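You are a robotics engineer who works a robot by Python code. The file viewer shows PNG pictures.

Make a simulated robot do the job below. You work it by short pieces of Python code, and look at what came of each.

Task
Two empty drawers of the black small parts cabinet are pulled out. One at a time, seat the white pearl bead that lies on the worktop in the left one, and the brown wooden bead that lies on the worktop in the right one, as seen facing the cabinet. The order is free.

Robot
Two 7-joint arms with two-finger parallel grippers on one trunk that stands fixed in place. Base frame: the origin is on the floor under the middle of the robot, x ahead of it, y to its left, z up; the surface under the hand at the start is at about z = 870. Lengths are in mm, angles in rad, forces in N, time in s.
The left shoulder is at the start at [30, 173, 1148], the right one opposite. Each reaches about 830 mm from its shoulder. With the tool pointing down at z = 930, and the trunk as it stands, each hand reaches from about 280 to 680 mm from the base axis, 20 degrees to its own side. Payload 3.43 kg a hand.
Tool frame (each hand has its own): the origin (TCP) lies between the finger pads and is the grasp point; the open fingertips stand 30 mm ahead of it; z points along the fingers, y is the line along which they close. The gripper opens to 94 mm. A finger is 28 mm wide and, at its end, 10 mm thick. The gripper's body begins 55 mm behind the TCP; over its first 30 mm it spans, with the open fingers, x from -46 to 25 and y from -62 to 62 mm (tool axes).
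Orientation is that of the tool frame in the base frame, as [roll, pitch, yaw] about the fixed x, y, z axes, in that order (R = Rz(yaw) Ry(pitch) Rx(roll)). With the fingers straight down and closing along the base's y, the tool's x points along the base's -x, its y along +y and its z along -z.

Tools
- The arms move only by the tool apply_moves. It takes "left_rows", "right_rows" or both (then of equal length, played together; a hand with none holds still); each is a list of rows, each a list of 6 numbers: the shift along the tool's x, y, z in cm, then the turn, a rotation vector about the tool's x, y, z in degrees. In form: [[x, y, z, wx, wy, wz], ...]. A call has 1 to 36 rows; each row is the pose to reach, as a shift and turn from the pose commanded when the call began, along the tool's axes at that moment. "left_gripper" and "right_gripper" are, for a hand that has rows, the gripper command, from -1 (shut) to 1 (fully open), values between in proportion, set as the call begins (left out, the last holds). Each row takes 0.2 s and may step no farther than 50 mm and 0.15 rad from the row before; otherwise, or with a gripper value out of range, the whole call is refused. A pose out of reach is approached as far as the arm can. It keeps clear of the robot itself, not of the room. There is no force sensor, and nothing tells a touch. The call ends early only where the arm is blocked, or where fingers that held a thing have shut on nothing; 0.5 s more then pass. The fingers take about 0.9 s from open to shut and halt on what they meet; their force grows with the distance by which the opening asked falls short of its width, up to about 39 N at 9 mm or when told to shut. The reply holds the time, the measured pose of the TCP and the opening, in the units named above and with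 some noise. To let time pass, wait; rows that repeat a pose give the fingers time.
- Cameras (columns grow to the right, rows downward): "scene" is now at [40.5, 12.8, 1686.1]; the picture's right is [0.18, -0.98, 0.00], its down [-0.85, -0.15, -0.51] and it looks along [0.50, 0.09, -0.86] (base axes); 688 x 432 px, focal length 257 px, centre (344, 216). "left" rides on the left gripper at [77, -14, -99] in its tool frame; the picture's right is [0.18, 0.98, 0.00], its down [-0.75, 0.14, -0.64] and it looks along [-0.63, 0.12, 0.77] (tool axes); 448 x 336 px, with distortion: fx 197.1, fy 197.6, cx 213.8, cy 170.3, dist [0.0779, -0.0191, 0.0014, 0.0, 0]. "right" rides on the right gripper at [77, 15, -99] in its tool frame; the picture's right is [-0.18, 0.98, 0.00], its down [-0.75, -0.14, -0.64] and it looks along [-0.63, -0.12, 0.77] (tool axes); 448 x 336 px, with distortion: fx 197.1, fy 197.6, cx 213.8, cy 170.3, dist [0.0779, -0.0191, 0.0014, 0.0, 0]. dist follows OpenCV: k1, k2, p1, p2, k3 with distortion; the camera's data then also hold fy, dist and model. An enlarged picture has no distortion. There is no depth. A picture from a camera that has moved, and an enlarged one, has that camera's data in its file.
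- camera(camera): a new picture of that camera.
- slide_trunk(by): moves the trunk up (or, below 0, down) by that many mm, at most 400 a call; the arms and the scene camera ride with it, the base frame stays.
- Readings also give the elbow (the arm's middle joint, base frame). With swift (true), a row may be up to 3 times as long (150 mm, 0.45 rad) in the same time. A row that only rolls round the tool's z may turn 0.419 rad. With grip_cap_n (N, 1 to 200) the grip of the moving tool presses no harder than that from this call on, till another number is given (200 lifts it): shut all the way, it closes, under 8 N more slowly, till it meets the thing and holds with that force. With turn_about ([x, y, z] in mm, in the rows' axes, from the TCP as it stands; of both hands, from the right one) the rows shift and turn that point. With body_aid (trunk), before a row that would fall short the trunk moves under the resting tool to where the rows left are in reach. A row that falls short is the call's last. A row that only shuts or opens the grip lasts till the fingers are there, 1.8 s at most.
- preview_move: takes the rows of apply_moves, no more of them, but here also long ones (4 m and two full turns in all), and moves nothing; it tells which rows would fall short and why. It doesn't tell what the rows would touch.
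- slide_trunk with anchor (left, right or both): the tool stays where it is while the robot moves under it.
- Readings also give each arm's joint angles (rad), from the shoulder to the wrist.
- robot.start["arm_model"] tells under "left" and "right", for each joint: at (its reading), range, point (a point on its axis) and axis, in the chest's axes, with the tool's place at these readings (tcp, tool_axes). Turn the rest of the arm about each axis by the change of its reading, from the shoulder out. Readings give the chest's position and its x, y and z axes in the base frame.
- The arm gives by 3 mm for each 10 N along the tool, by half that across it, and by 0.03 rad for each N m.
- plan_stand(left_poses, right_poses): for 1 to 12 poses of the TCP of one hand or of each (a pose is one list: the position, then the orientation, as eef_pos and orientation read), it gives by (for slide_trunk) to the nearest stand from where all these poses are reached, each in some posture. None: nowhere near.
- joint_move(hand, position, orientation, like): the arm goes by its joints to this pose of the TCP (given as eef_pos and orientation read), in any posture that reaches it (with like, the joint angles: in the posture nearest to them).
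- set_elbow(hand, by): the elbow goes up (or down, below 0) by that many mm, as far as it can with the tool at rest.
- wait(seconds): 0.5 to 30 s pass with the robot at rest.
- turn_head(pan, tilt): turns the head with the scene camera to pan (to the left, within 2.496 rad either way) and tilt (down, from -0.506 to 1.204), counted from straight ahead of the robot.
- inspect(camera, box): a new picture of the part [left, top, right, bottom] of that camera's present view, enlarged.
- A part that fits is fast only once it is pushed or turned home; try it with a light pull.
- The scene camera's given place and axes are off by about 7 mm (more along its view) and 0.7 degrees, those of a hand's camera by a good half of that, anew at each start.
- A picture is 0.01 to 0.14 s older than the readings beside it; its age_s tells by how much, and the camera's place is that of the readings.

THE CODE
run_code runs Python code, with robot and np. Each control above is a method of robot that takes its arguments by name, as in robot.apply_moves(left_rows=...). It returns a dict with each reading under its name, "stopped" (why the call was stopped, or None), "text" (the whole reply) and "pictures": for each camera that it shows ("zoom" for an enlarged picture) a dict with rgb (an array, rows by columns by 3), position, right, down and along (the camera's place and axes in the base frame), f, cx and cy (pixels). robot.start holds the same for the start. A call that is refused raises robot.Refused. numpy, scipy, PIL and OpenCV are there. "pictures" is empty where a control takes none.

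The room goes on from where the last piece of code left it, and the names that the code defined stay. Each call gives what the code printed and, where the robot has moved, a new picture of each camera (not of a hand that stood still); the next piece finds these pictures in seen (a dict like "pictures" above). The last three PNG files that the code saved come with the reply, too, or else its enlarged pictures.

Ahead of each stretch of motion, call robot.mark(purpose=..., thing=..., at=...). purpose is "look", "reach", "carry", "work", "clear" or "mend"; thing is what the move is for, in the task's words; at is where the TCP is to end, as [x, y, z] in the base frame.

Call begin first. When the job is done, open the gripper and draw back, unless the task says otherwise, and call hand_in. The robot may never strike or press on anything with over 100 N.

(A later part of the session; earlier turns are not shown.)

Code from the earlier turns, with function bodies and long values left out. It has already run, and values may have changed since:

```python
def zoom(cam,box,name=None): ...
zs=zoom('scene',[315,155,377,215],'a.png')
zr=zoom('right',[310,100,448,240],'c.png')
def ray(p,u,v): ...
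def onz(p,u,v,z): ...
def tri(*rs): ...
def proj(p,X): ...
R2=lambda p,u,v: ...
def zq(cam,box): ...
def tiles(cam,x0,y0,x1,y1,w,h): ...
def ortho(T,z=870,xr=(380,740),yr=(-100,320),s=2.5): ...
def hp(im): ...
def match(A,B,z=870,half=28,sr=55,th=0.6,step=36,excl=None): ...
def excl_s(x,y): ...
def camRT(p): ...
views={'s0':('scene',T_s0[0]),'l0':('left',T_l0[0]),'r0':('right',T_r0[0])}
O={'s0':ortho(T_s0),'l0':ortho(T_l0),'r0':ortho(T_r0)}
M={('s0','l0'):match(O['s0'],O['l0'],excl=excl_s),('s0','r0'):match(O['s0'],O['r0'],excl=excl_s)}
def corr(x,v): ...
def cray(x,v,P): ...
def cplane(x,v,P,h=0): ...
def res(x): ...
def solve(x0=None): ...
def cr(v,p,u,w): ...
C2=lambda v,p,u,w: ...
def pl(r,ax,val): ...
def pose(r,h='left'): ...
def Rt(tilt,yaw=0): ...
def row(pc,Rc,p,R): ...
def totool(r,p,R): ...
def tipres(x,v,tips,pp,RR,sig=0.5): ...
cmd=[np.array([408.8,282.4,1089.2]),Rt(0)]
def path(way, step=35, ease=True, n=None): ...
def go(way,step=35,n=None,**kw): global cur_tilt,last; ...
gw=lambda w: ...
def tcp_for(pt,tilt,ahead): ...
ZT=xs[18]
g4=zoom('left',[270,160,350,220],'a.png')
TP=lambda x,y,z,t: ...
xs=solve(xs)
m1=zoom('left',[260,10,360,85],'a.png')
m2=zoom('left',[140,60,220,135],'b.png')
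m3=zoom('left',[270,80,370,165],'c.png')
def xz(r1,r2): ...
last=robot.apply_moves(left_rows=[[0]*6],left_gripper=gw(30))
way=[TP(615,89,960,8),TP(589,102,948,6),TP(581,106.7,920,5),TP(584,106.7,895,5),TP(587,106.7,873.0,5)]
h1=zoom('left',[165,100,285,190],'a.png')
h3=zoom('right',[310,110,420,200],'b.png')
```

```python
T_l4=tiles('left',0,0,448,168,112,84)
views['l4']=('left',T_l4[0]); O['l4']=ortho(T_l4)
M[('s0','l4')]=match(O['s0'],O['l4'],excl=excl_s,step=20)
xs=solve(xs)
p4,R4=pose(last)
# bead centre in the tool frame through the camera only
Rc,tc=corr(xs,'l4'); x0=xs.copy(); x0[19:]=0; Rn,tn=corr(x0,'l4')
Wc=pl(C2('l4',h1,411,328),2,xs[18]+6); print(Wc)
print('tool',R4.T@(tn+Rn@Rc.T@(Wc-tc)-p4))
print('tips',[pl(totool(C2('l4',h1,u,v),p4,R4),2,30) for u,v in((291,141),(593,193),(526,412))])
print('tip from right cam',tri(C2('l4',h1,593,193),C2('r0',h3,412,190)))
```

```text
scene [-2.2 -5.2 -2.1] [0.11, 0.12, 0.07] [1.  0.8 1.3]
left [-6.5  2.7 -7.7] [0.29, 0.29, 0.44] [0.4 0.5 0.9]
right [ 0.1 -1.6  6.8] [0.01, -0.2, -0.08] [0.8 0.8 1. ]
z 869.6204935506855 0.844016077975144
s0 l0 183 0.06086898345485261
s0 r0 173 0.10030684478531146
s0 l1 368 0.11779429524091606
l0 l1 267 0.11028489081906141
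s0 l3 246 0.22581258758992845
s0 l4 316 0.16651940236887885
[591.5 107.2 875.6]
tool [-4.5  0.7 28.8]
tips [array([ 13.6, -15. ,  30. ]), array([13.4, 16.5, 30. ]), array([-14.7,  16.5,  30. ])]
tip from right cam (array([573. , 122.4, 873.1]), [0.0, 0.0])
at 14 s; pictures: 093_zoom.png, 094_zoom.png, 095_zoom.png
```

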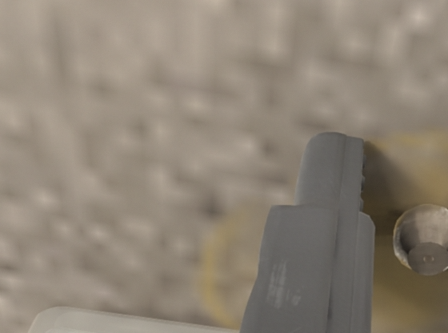

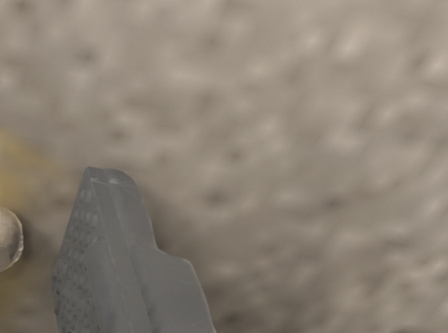

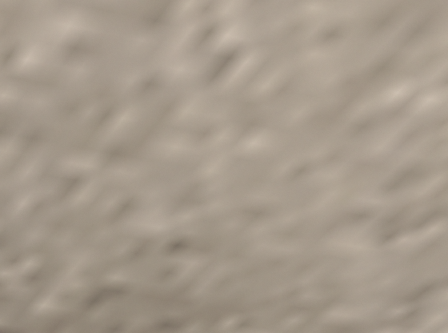

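```python
tgt=cmd[0]+[0,0,-2.0]
r_=[float(a) for a in row(cmd[0],cmd[1],tgt,cmd[1])]
last=robot.apply_moves(left_rows=[r_]*4,left_gripper=-1,grip_cap_n=10); cmd[0]=tgt
print(last['left_eef_pos'],last['left_grip_width'],last['stopped'],last['time_s'])
h2=zoom('left',[165,100,285,190],'a.png')
```

```text
[583.6, 106.2, 901.4] 15.1 None 15.7
3.73 times; it has an f, cx and cy of its own {'position': array([498.1,  92. , 994.4]), 'right': array([-0.2,  1. , -0. ]), 'down': array([0.7, 0.1, 0.7]), 'along': array([ 0.7,  0.1, -0.7]), 'f': 735.8, 'cx': 183.0, 'cy': 259.4, 'age_s': 0.045} (333, 448, 3)
at 16 s; pictures: scene, left, a.png
```

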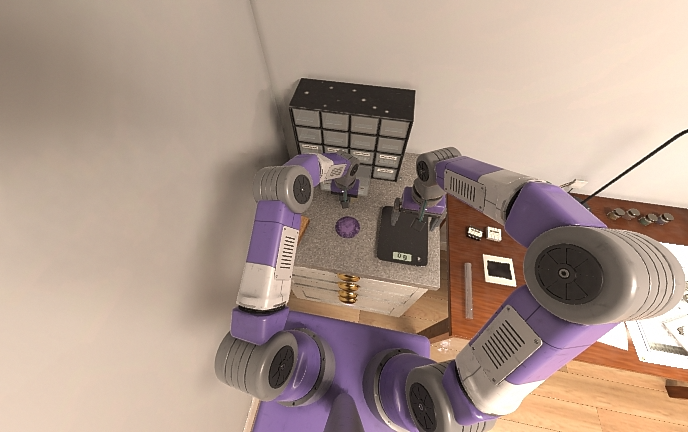

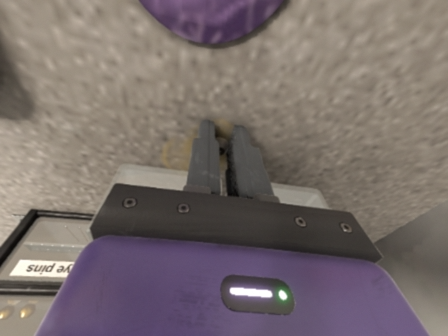

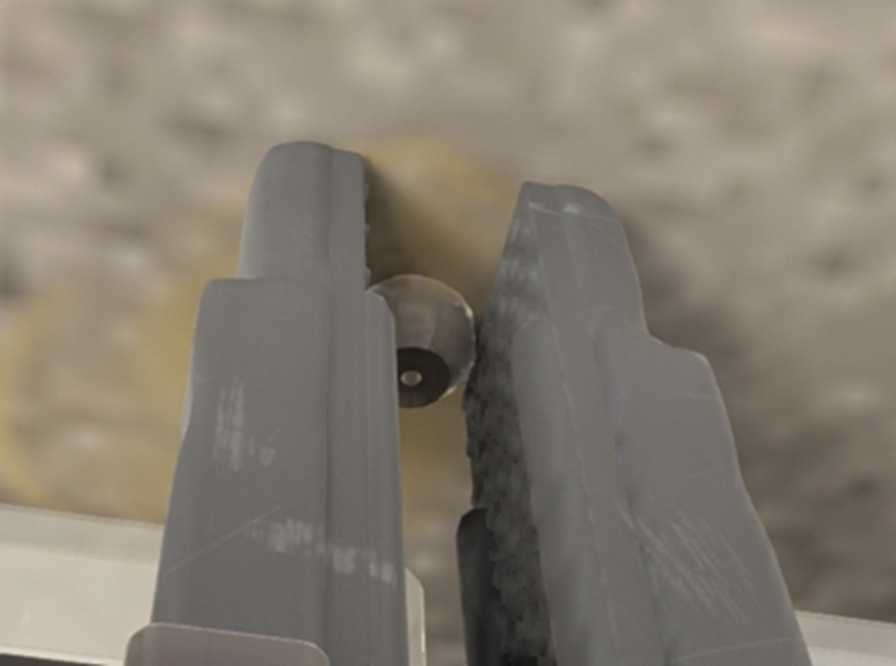

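```python
h2b=zoom('left',[165,100,285,190],'a.png')
way=[TP(582,107,915,5),TP(586,120,948,6),TP(615,150,963,8),TP(646,166,955,10),TP(653,167.2,930,10),TP(657,167.2,907,10),TP(661,167.2,884.2,10)]
Q=path(way,n=15)
for q in Q: print(q[:3]+Rt(q[3])[:,2]*30,round(q[3],1))
pv=robot.preview_move(left_rows=[[float(a) for a in row(cmd[0],cmd[1],q[:3],Rt(q[3]))] for q in Q]); print(pv.keys(),pv['text'])
```

```text
3.73 times; it has an f, cx and cy of its own {'position': array([498.3,  92.1, 994.5]), 'right': array([-0.2,  1. , -0. ]), 'down': array([0.7, 0.1, 0.7]), 'along': array([ 0.7,  0.1, -0.7]), 'f': 735.8, 'cx': 183.0, 'cy': 259.4, 'age_s': 0.045} (333, 448, 3)
[585.7 106.7 877.2] 5.0
[584.  106.7 887.4] 5.0
[582.5 106.8 900.7] 5.0
[582.  107.1 916.4] 5.0
[583.4 112.4 935.6] 5.4
[587.1 122.2 950.1] 6.2
[599.8 137.1 959.4] 7.1
[617.1 151.4 963. ] 8.1
[637.9 162.9 959.1] 9.6
[648.9 166.6 949.2] 10.0
[653.1 167.2 929.3] 10.0
[655.9 167.2 913.3] 10.0
[658.2 167.2 900.1] 10.0
[660.  167.2 890.2] 10.0
[661.  167.2 884.2] 10.0
dict_keys(['stopped', 'text', 'every row is in reach', 'pictures']) every row is in reach
at 16 s; pictures: scene, a.png
```

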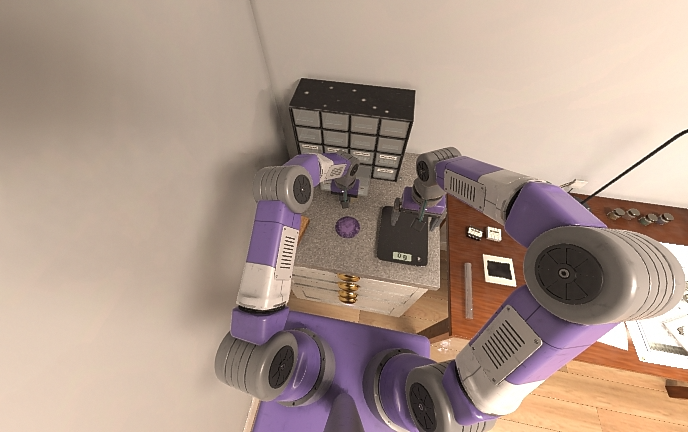

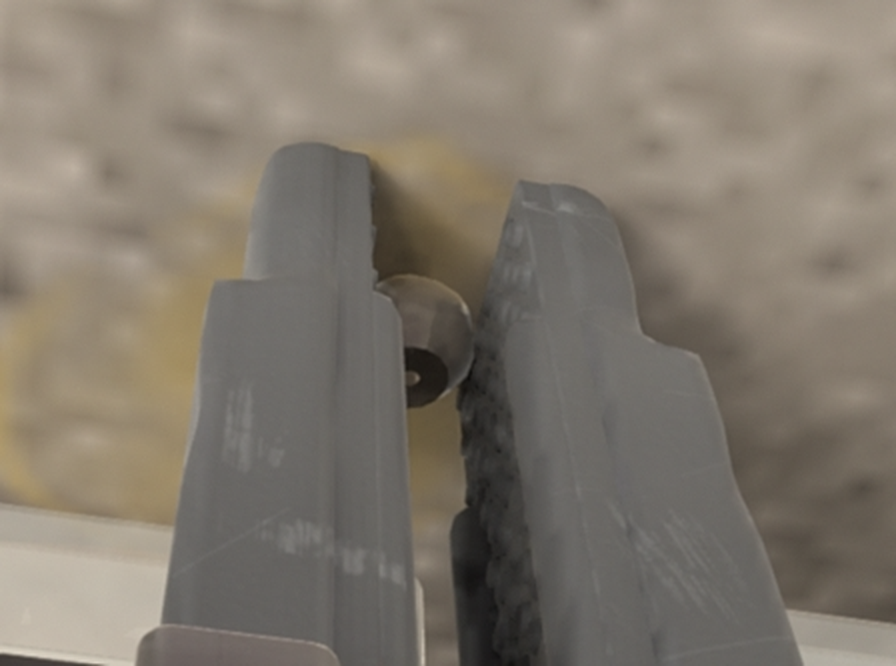

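```python
way[-1]=TP(661,167.2,883.7,10)
robot.mark(purpose='carry',thing='white pearl bead',at=[float(a) for a in way[-1][0]])
go(way,n=15)
n1=zoom('left',[165,90,285,180],'a.png')
n2=zoom('scene',[315,150,385,215],'b.png')
```

```text
cmd [655.8 167.2 913.2] 10.0 got [656.0, 167.3, 913.7] [3.139, 0.178, 3.141] 13.3 None [344.0, 205.4, 1223.3] [-0.6, 0.3, 1148.0] 19.3
3.74 times; it has an f, cx and cy of its own {'position': array([562.7, 154. , 999.4]), 'right': array([-0.2,  1. , -0. ]), 'down': array([0.6, 0.1, 0.8]), 'along': array([ 0.8,  0.1, -0.6]), 'f': 737.8, 'cx': 182.9, 'cy': 296.5, 'age_s': 0.028} (333, 448, 3)
6.65 times; it has an f, cx and cy of its own {'position': array([  40.3,   12.8, 1686.1]), 'right': array([ 0.2, -1. ,  0. ]), 'down': array([-0.8, -0.2, -0.5]), 'along': array([ 0.5,  0.1, -0.9]), 'f': 1707.2, 'cx': 304.1, 'cy': 438.6, 'age_s': 0.049} (432, 688, 3)
at 19 s; pictures: scene, left, a.png, b.png
```

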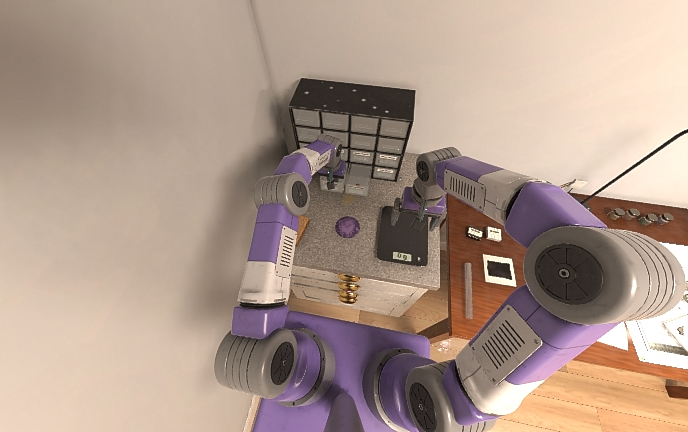

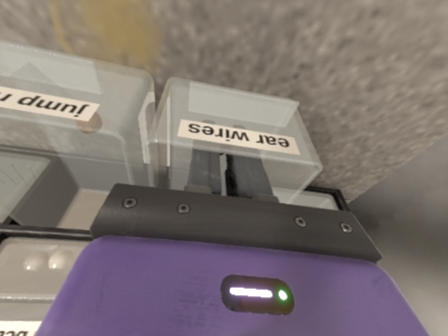

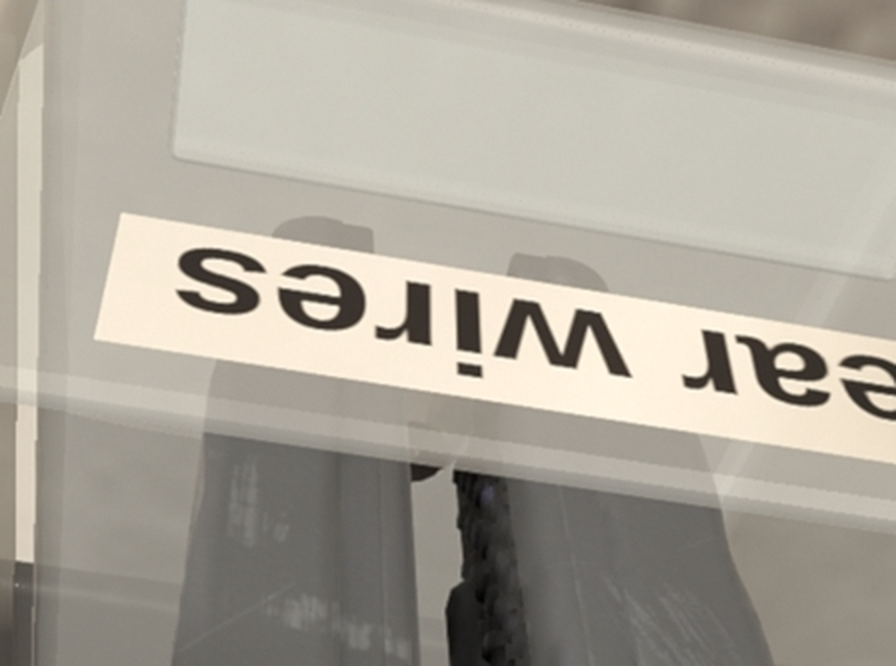

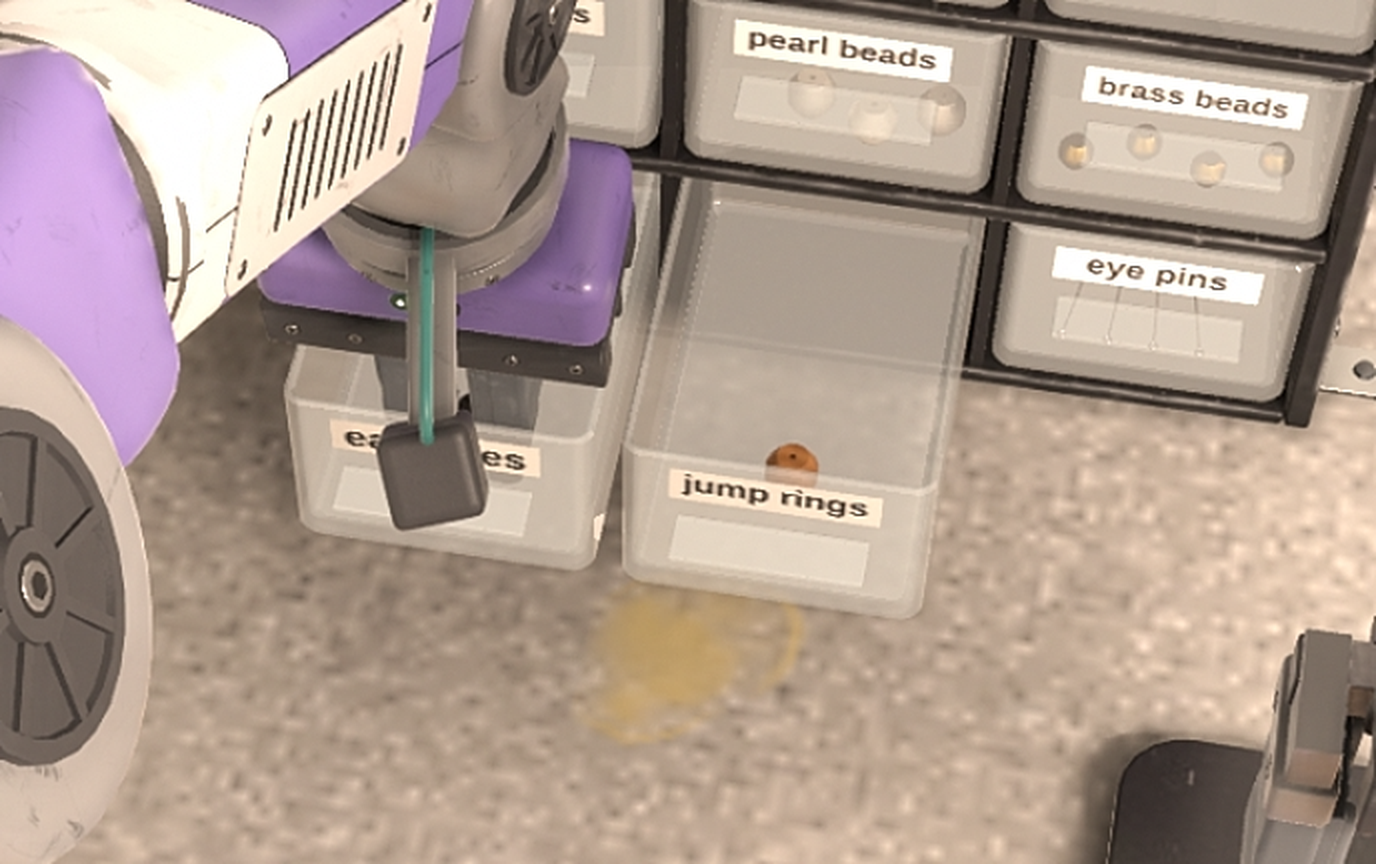

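```python
robot.mark(purpose='clear',thing='white pearl bead',at=[490.,260.,1040.])
last=robot.apply_moves(left_rows=[[0]*6],left_gripper=gw(30)); print(last['left_grip_width'],last['stopped'])
assert last['left_grip_width']>25
go([TP(647,167.5,960,10)],n=4)
go([([575,205,1020],7),([490,260,1040],3)],n=7,left_gripper=1)
e1=zoom('scene',[315,155,377,215],'a.png')
e2=zoom('left',[0,70,240,230],'b.png')
e3=zoom('scene',[260,130,450,290],'c.png')
```

```text
29.9 None
cmd [641.8 167.5 989.5] 10.0 got [641.7, 167.5, 990.0] [3.141, 0.177, 3.141] 30.2 None [322.9, 217.3, 1278.3] [-0.6, 0.3, 1147.9] 21.4
cmd [ 490.  260. 1040.] 3.0 got [488.4, 261.8, 1040.8] [-3.14, 0.055, 3.142] 94.2 None [215.6, 285.9, 1387.8] [-0.4, 0.2, 1148.0] 23.4
7.20 times; it has an f, cx and cy of its own {'position': array([  40.6,   12.7, 1686.1]), 'right': array([ 0.2, -1. , -0. ]), 'down': array([-0.8, -0.2, -0.5]), 'along': array([ 0.5,  0.1, -0.9]), 'f': 1849.5, 'cx': 329.6, 'cy': 439.2, 'age_s': 0.032} (432, 688, 3)
1.97 times; it has an f, cx and cy of its own {'position': array([ 406.5,  246.9, 1135.9]), 'right': array([-0.2,  1. , -0. ]), 'down': array([0.7, 0.1, 0.7]), 'along': array([ 0.7,  0.1, -0.7]), 'f': 387.8, 'cx': 396.5, 'cy': 205.0, 'age_s': 0.044} (333, 448, 3)
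2.70 times; it has an f, cx and cy of its own {'position': array([  40.6,   12.7, 1686.1]), 'right': array([ 0.2, -1. , -0. ]), 'down': array([-0.8, -0.2, -0.5]), 'along': array([ 0.5,  0.1, -0.9]), 'f': 693.6, 'cx': 314.3, 'cy': 232.2, 'age_s': 0.032} (432, 688, 3)
at 23 s; pictures: scene, left, a.png, b.png, c.png
```

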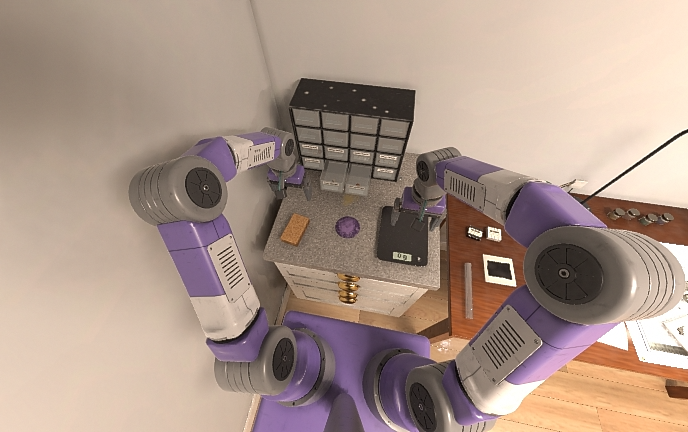

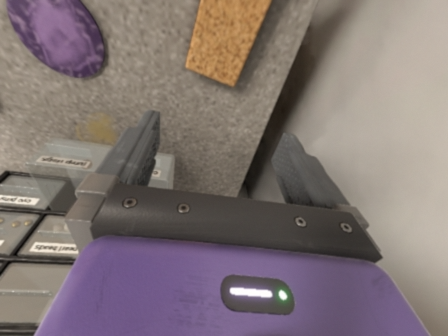

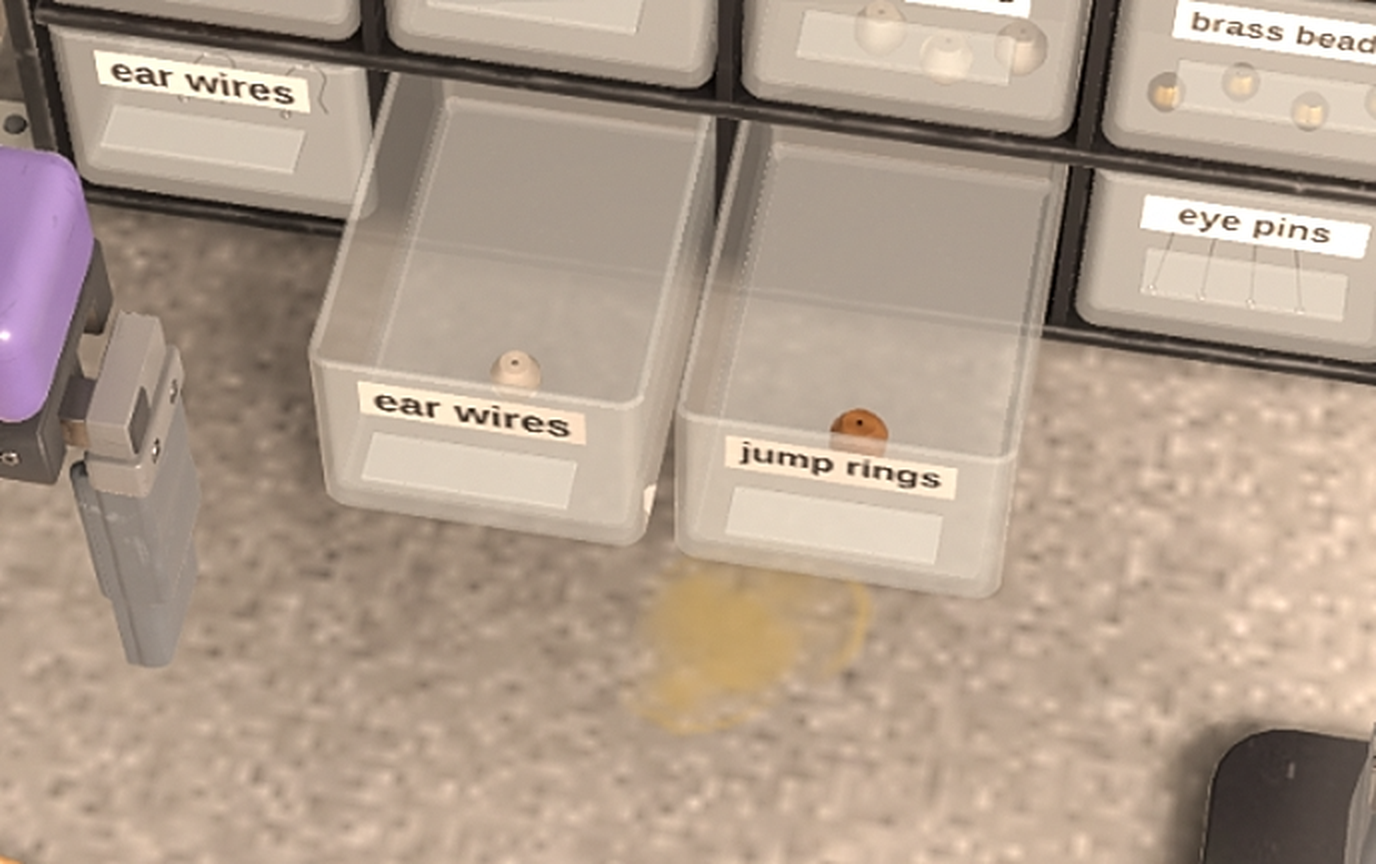

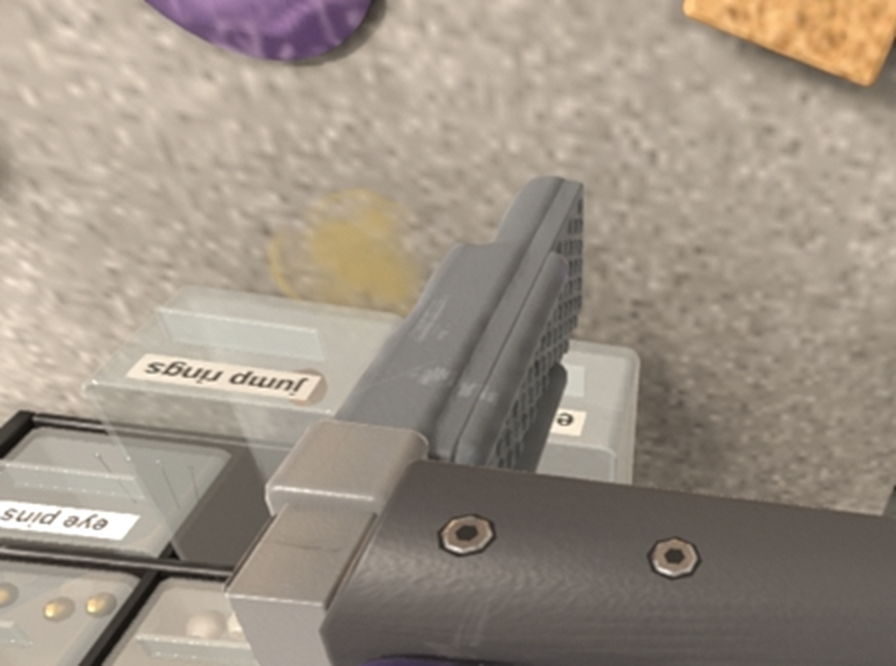

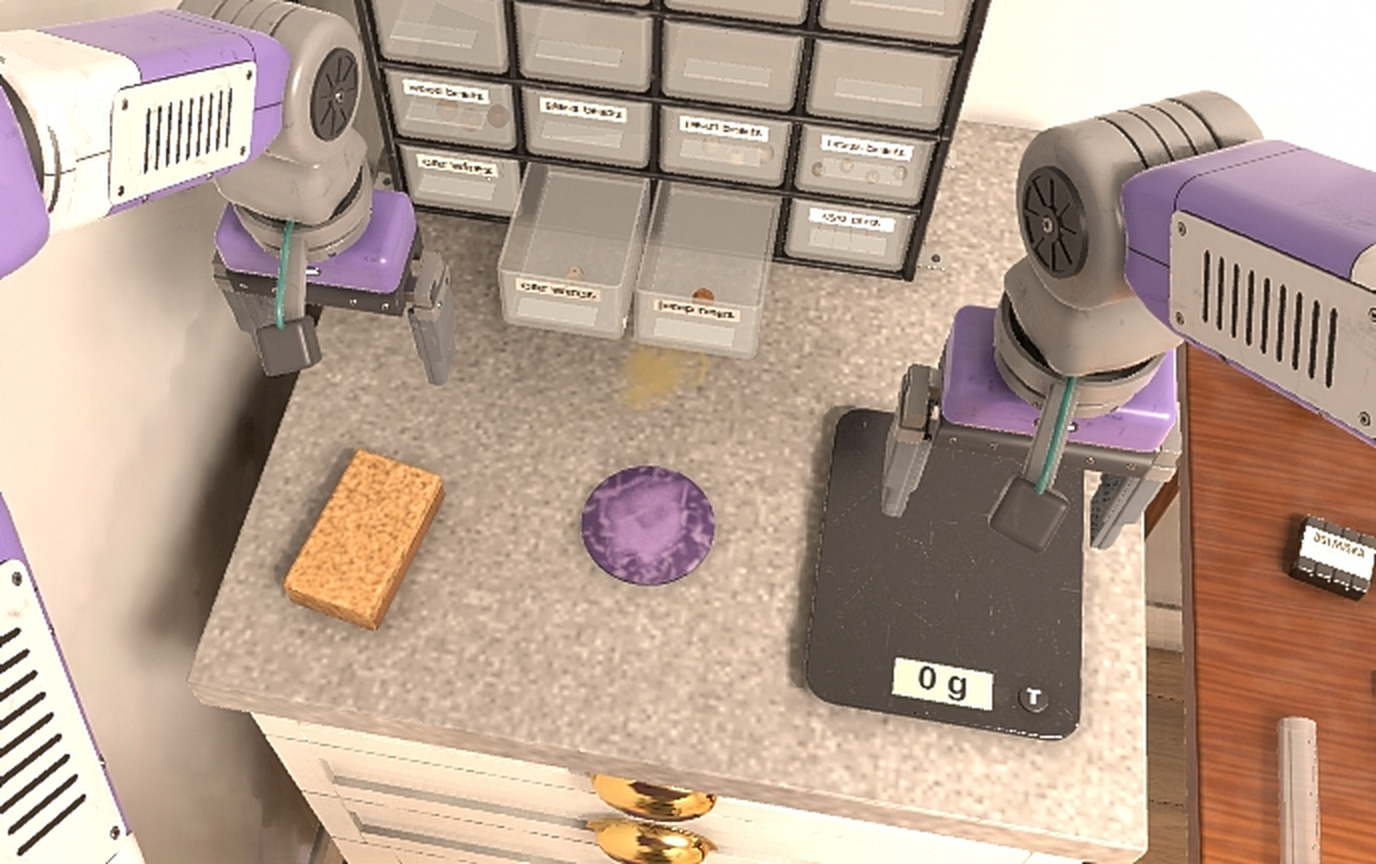

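Request:
hand_in()

```text
Handed in.
```

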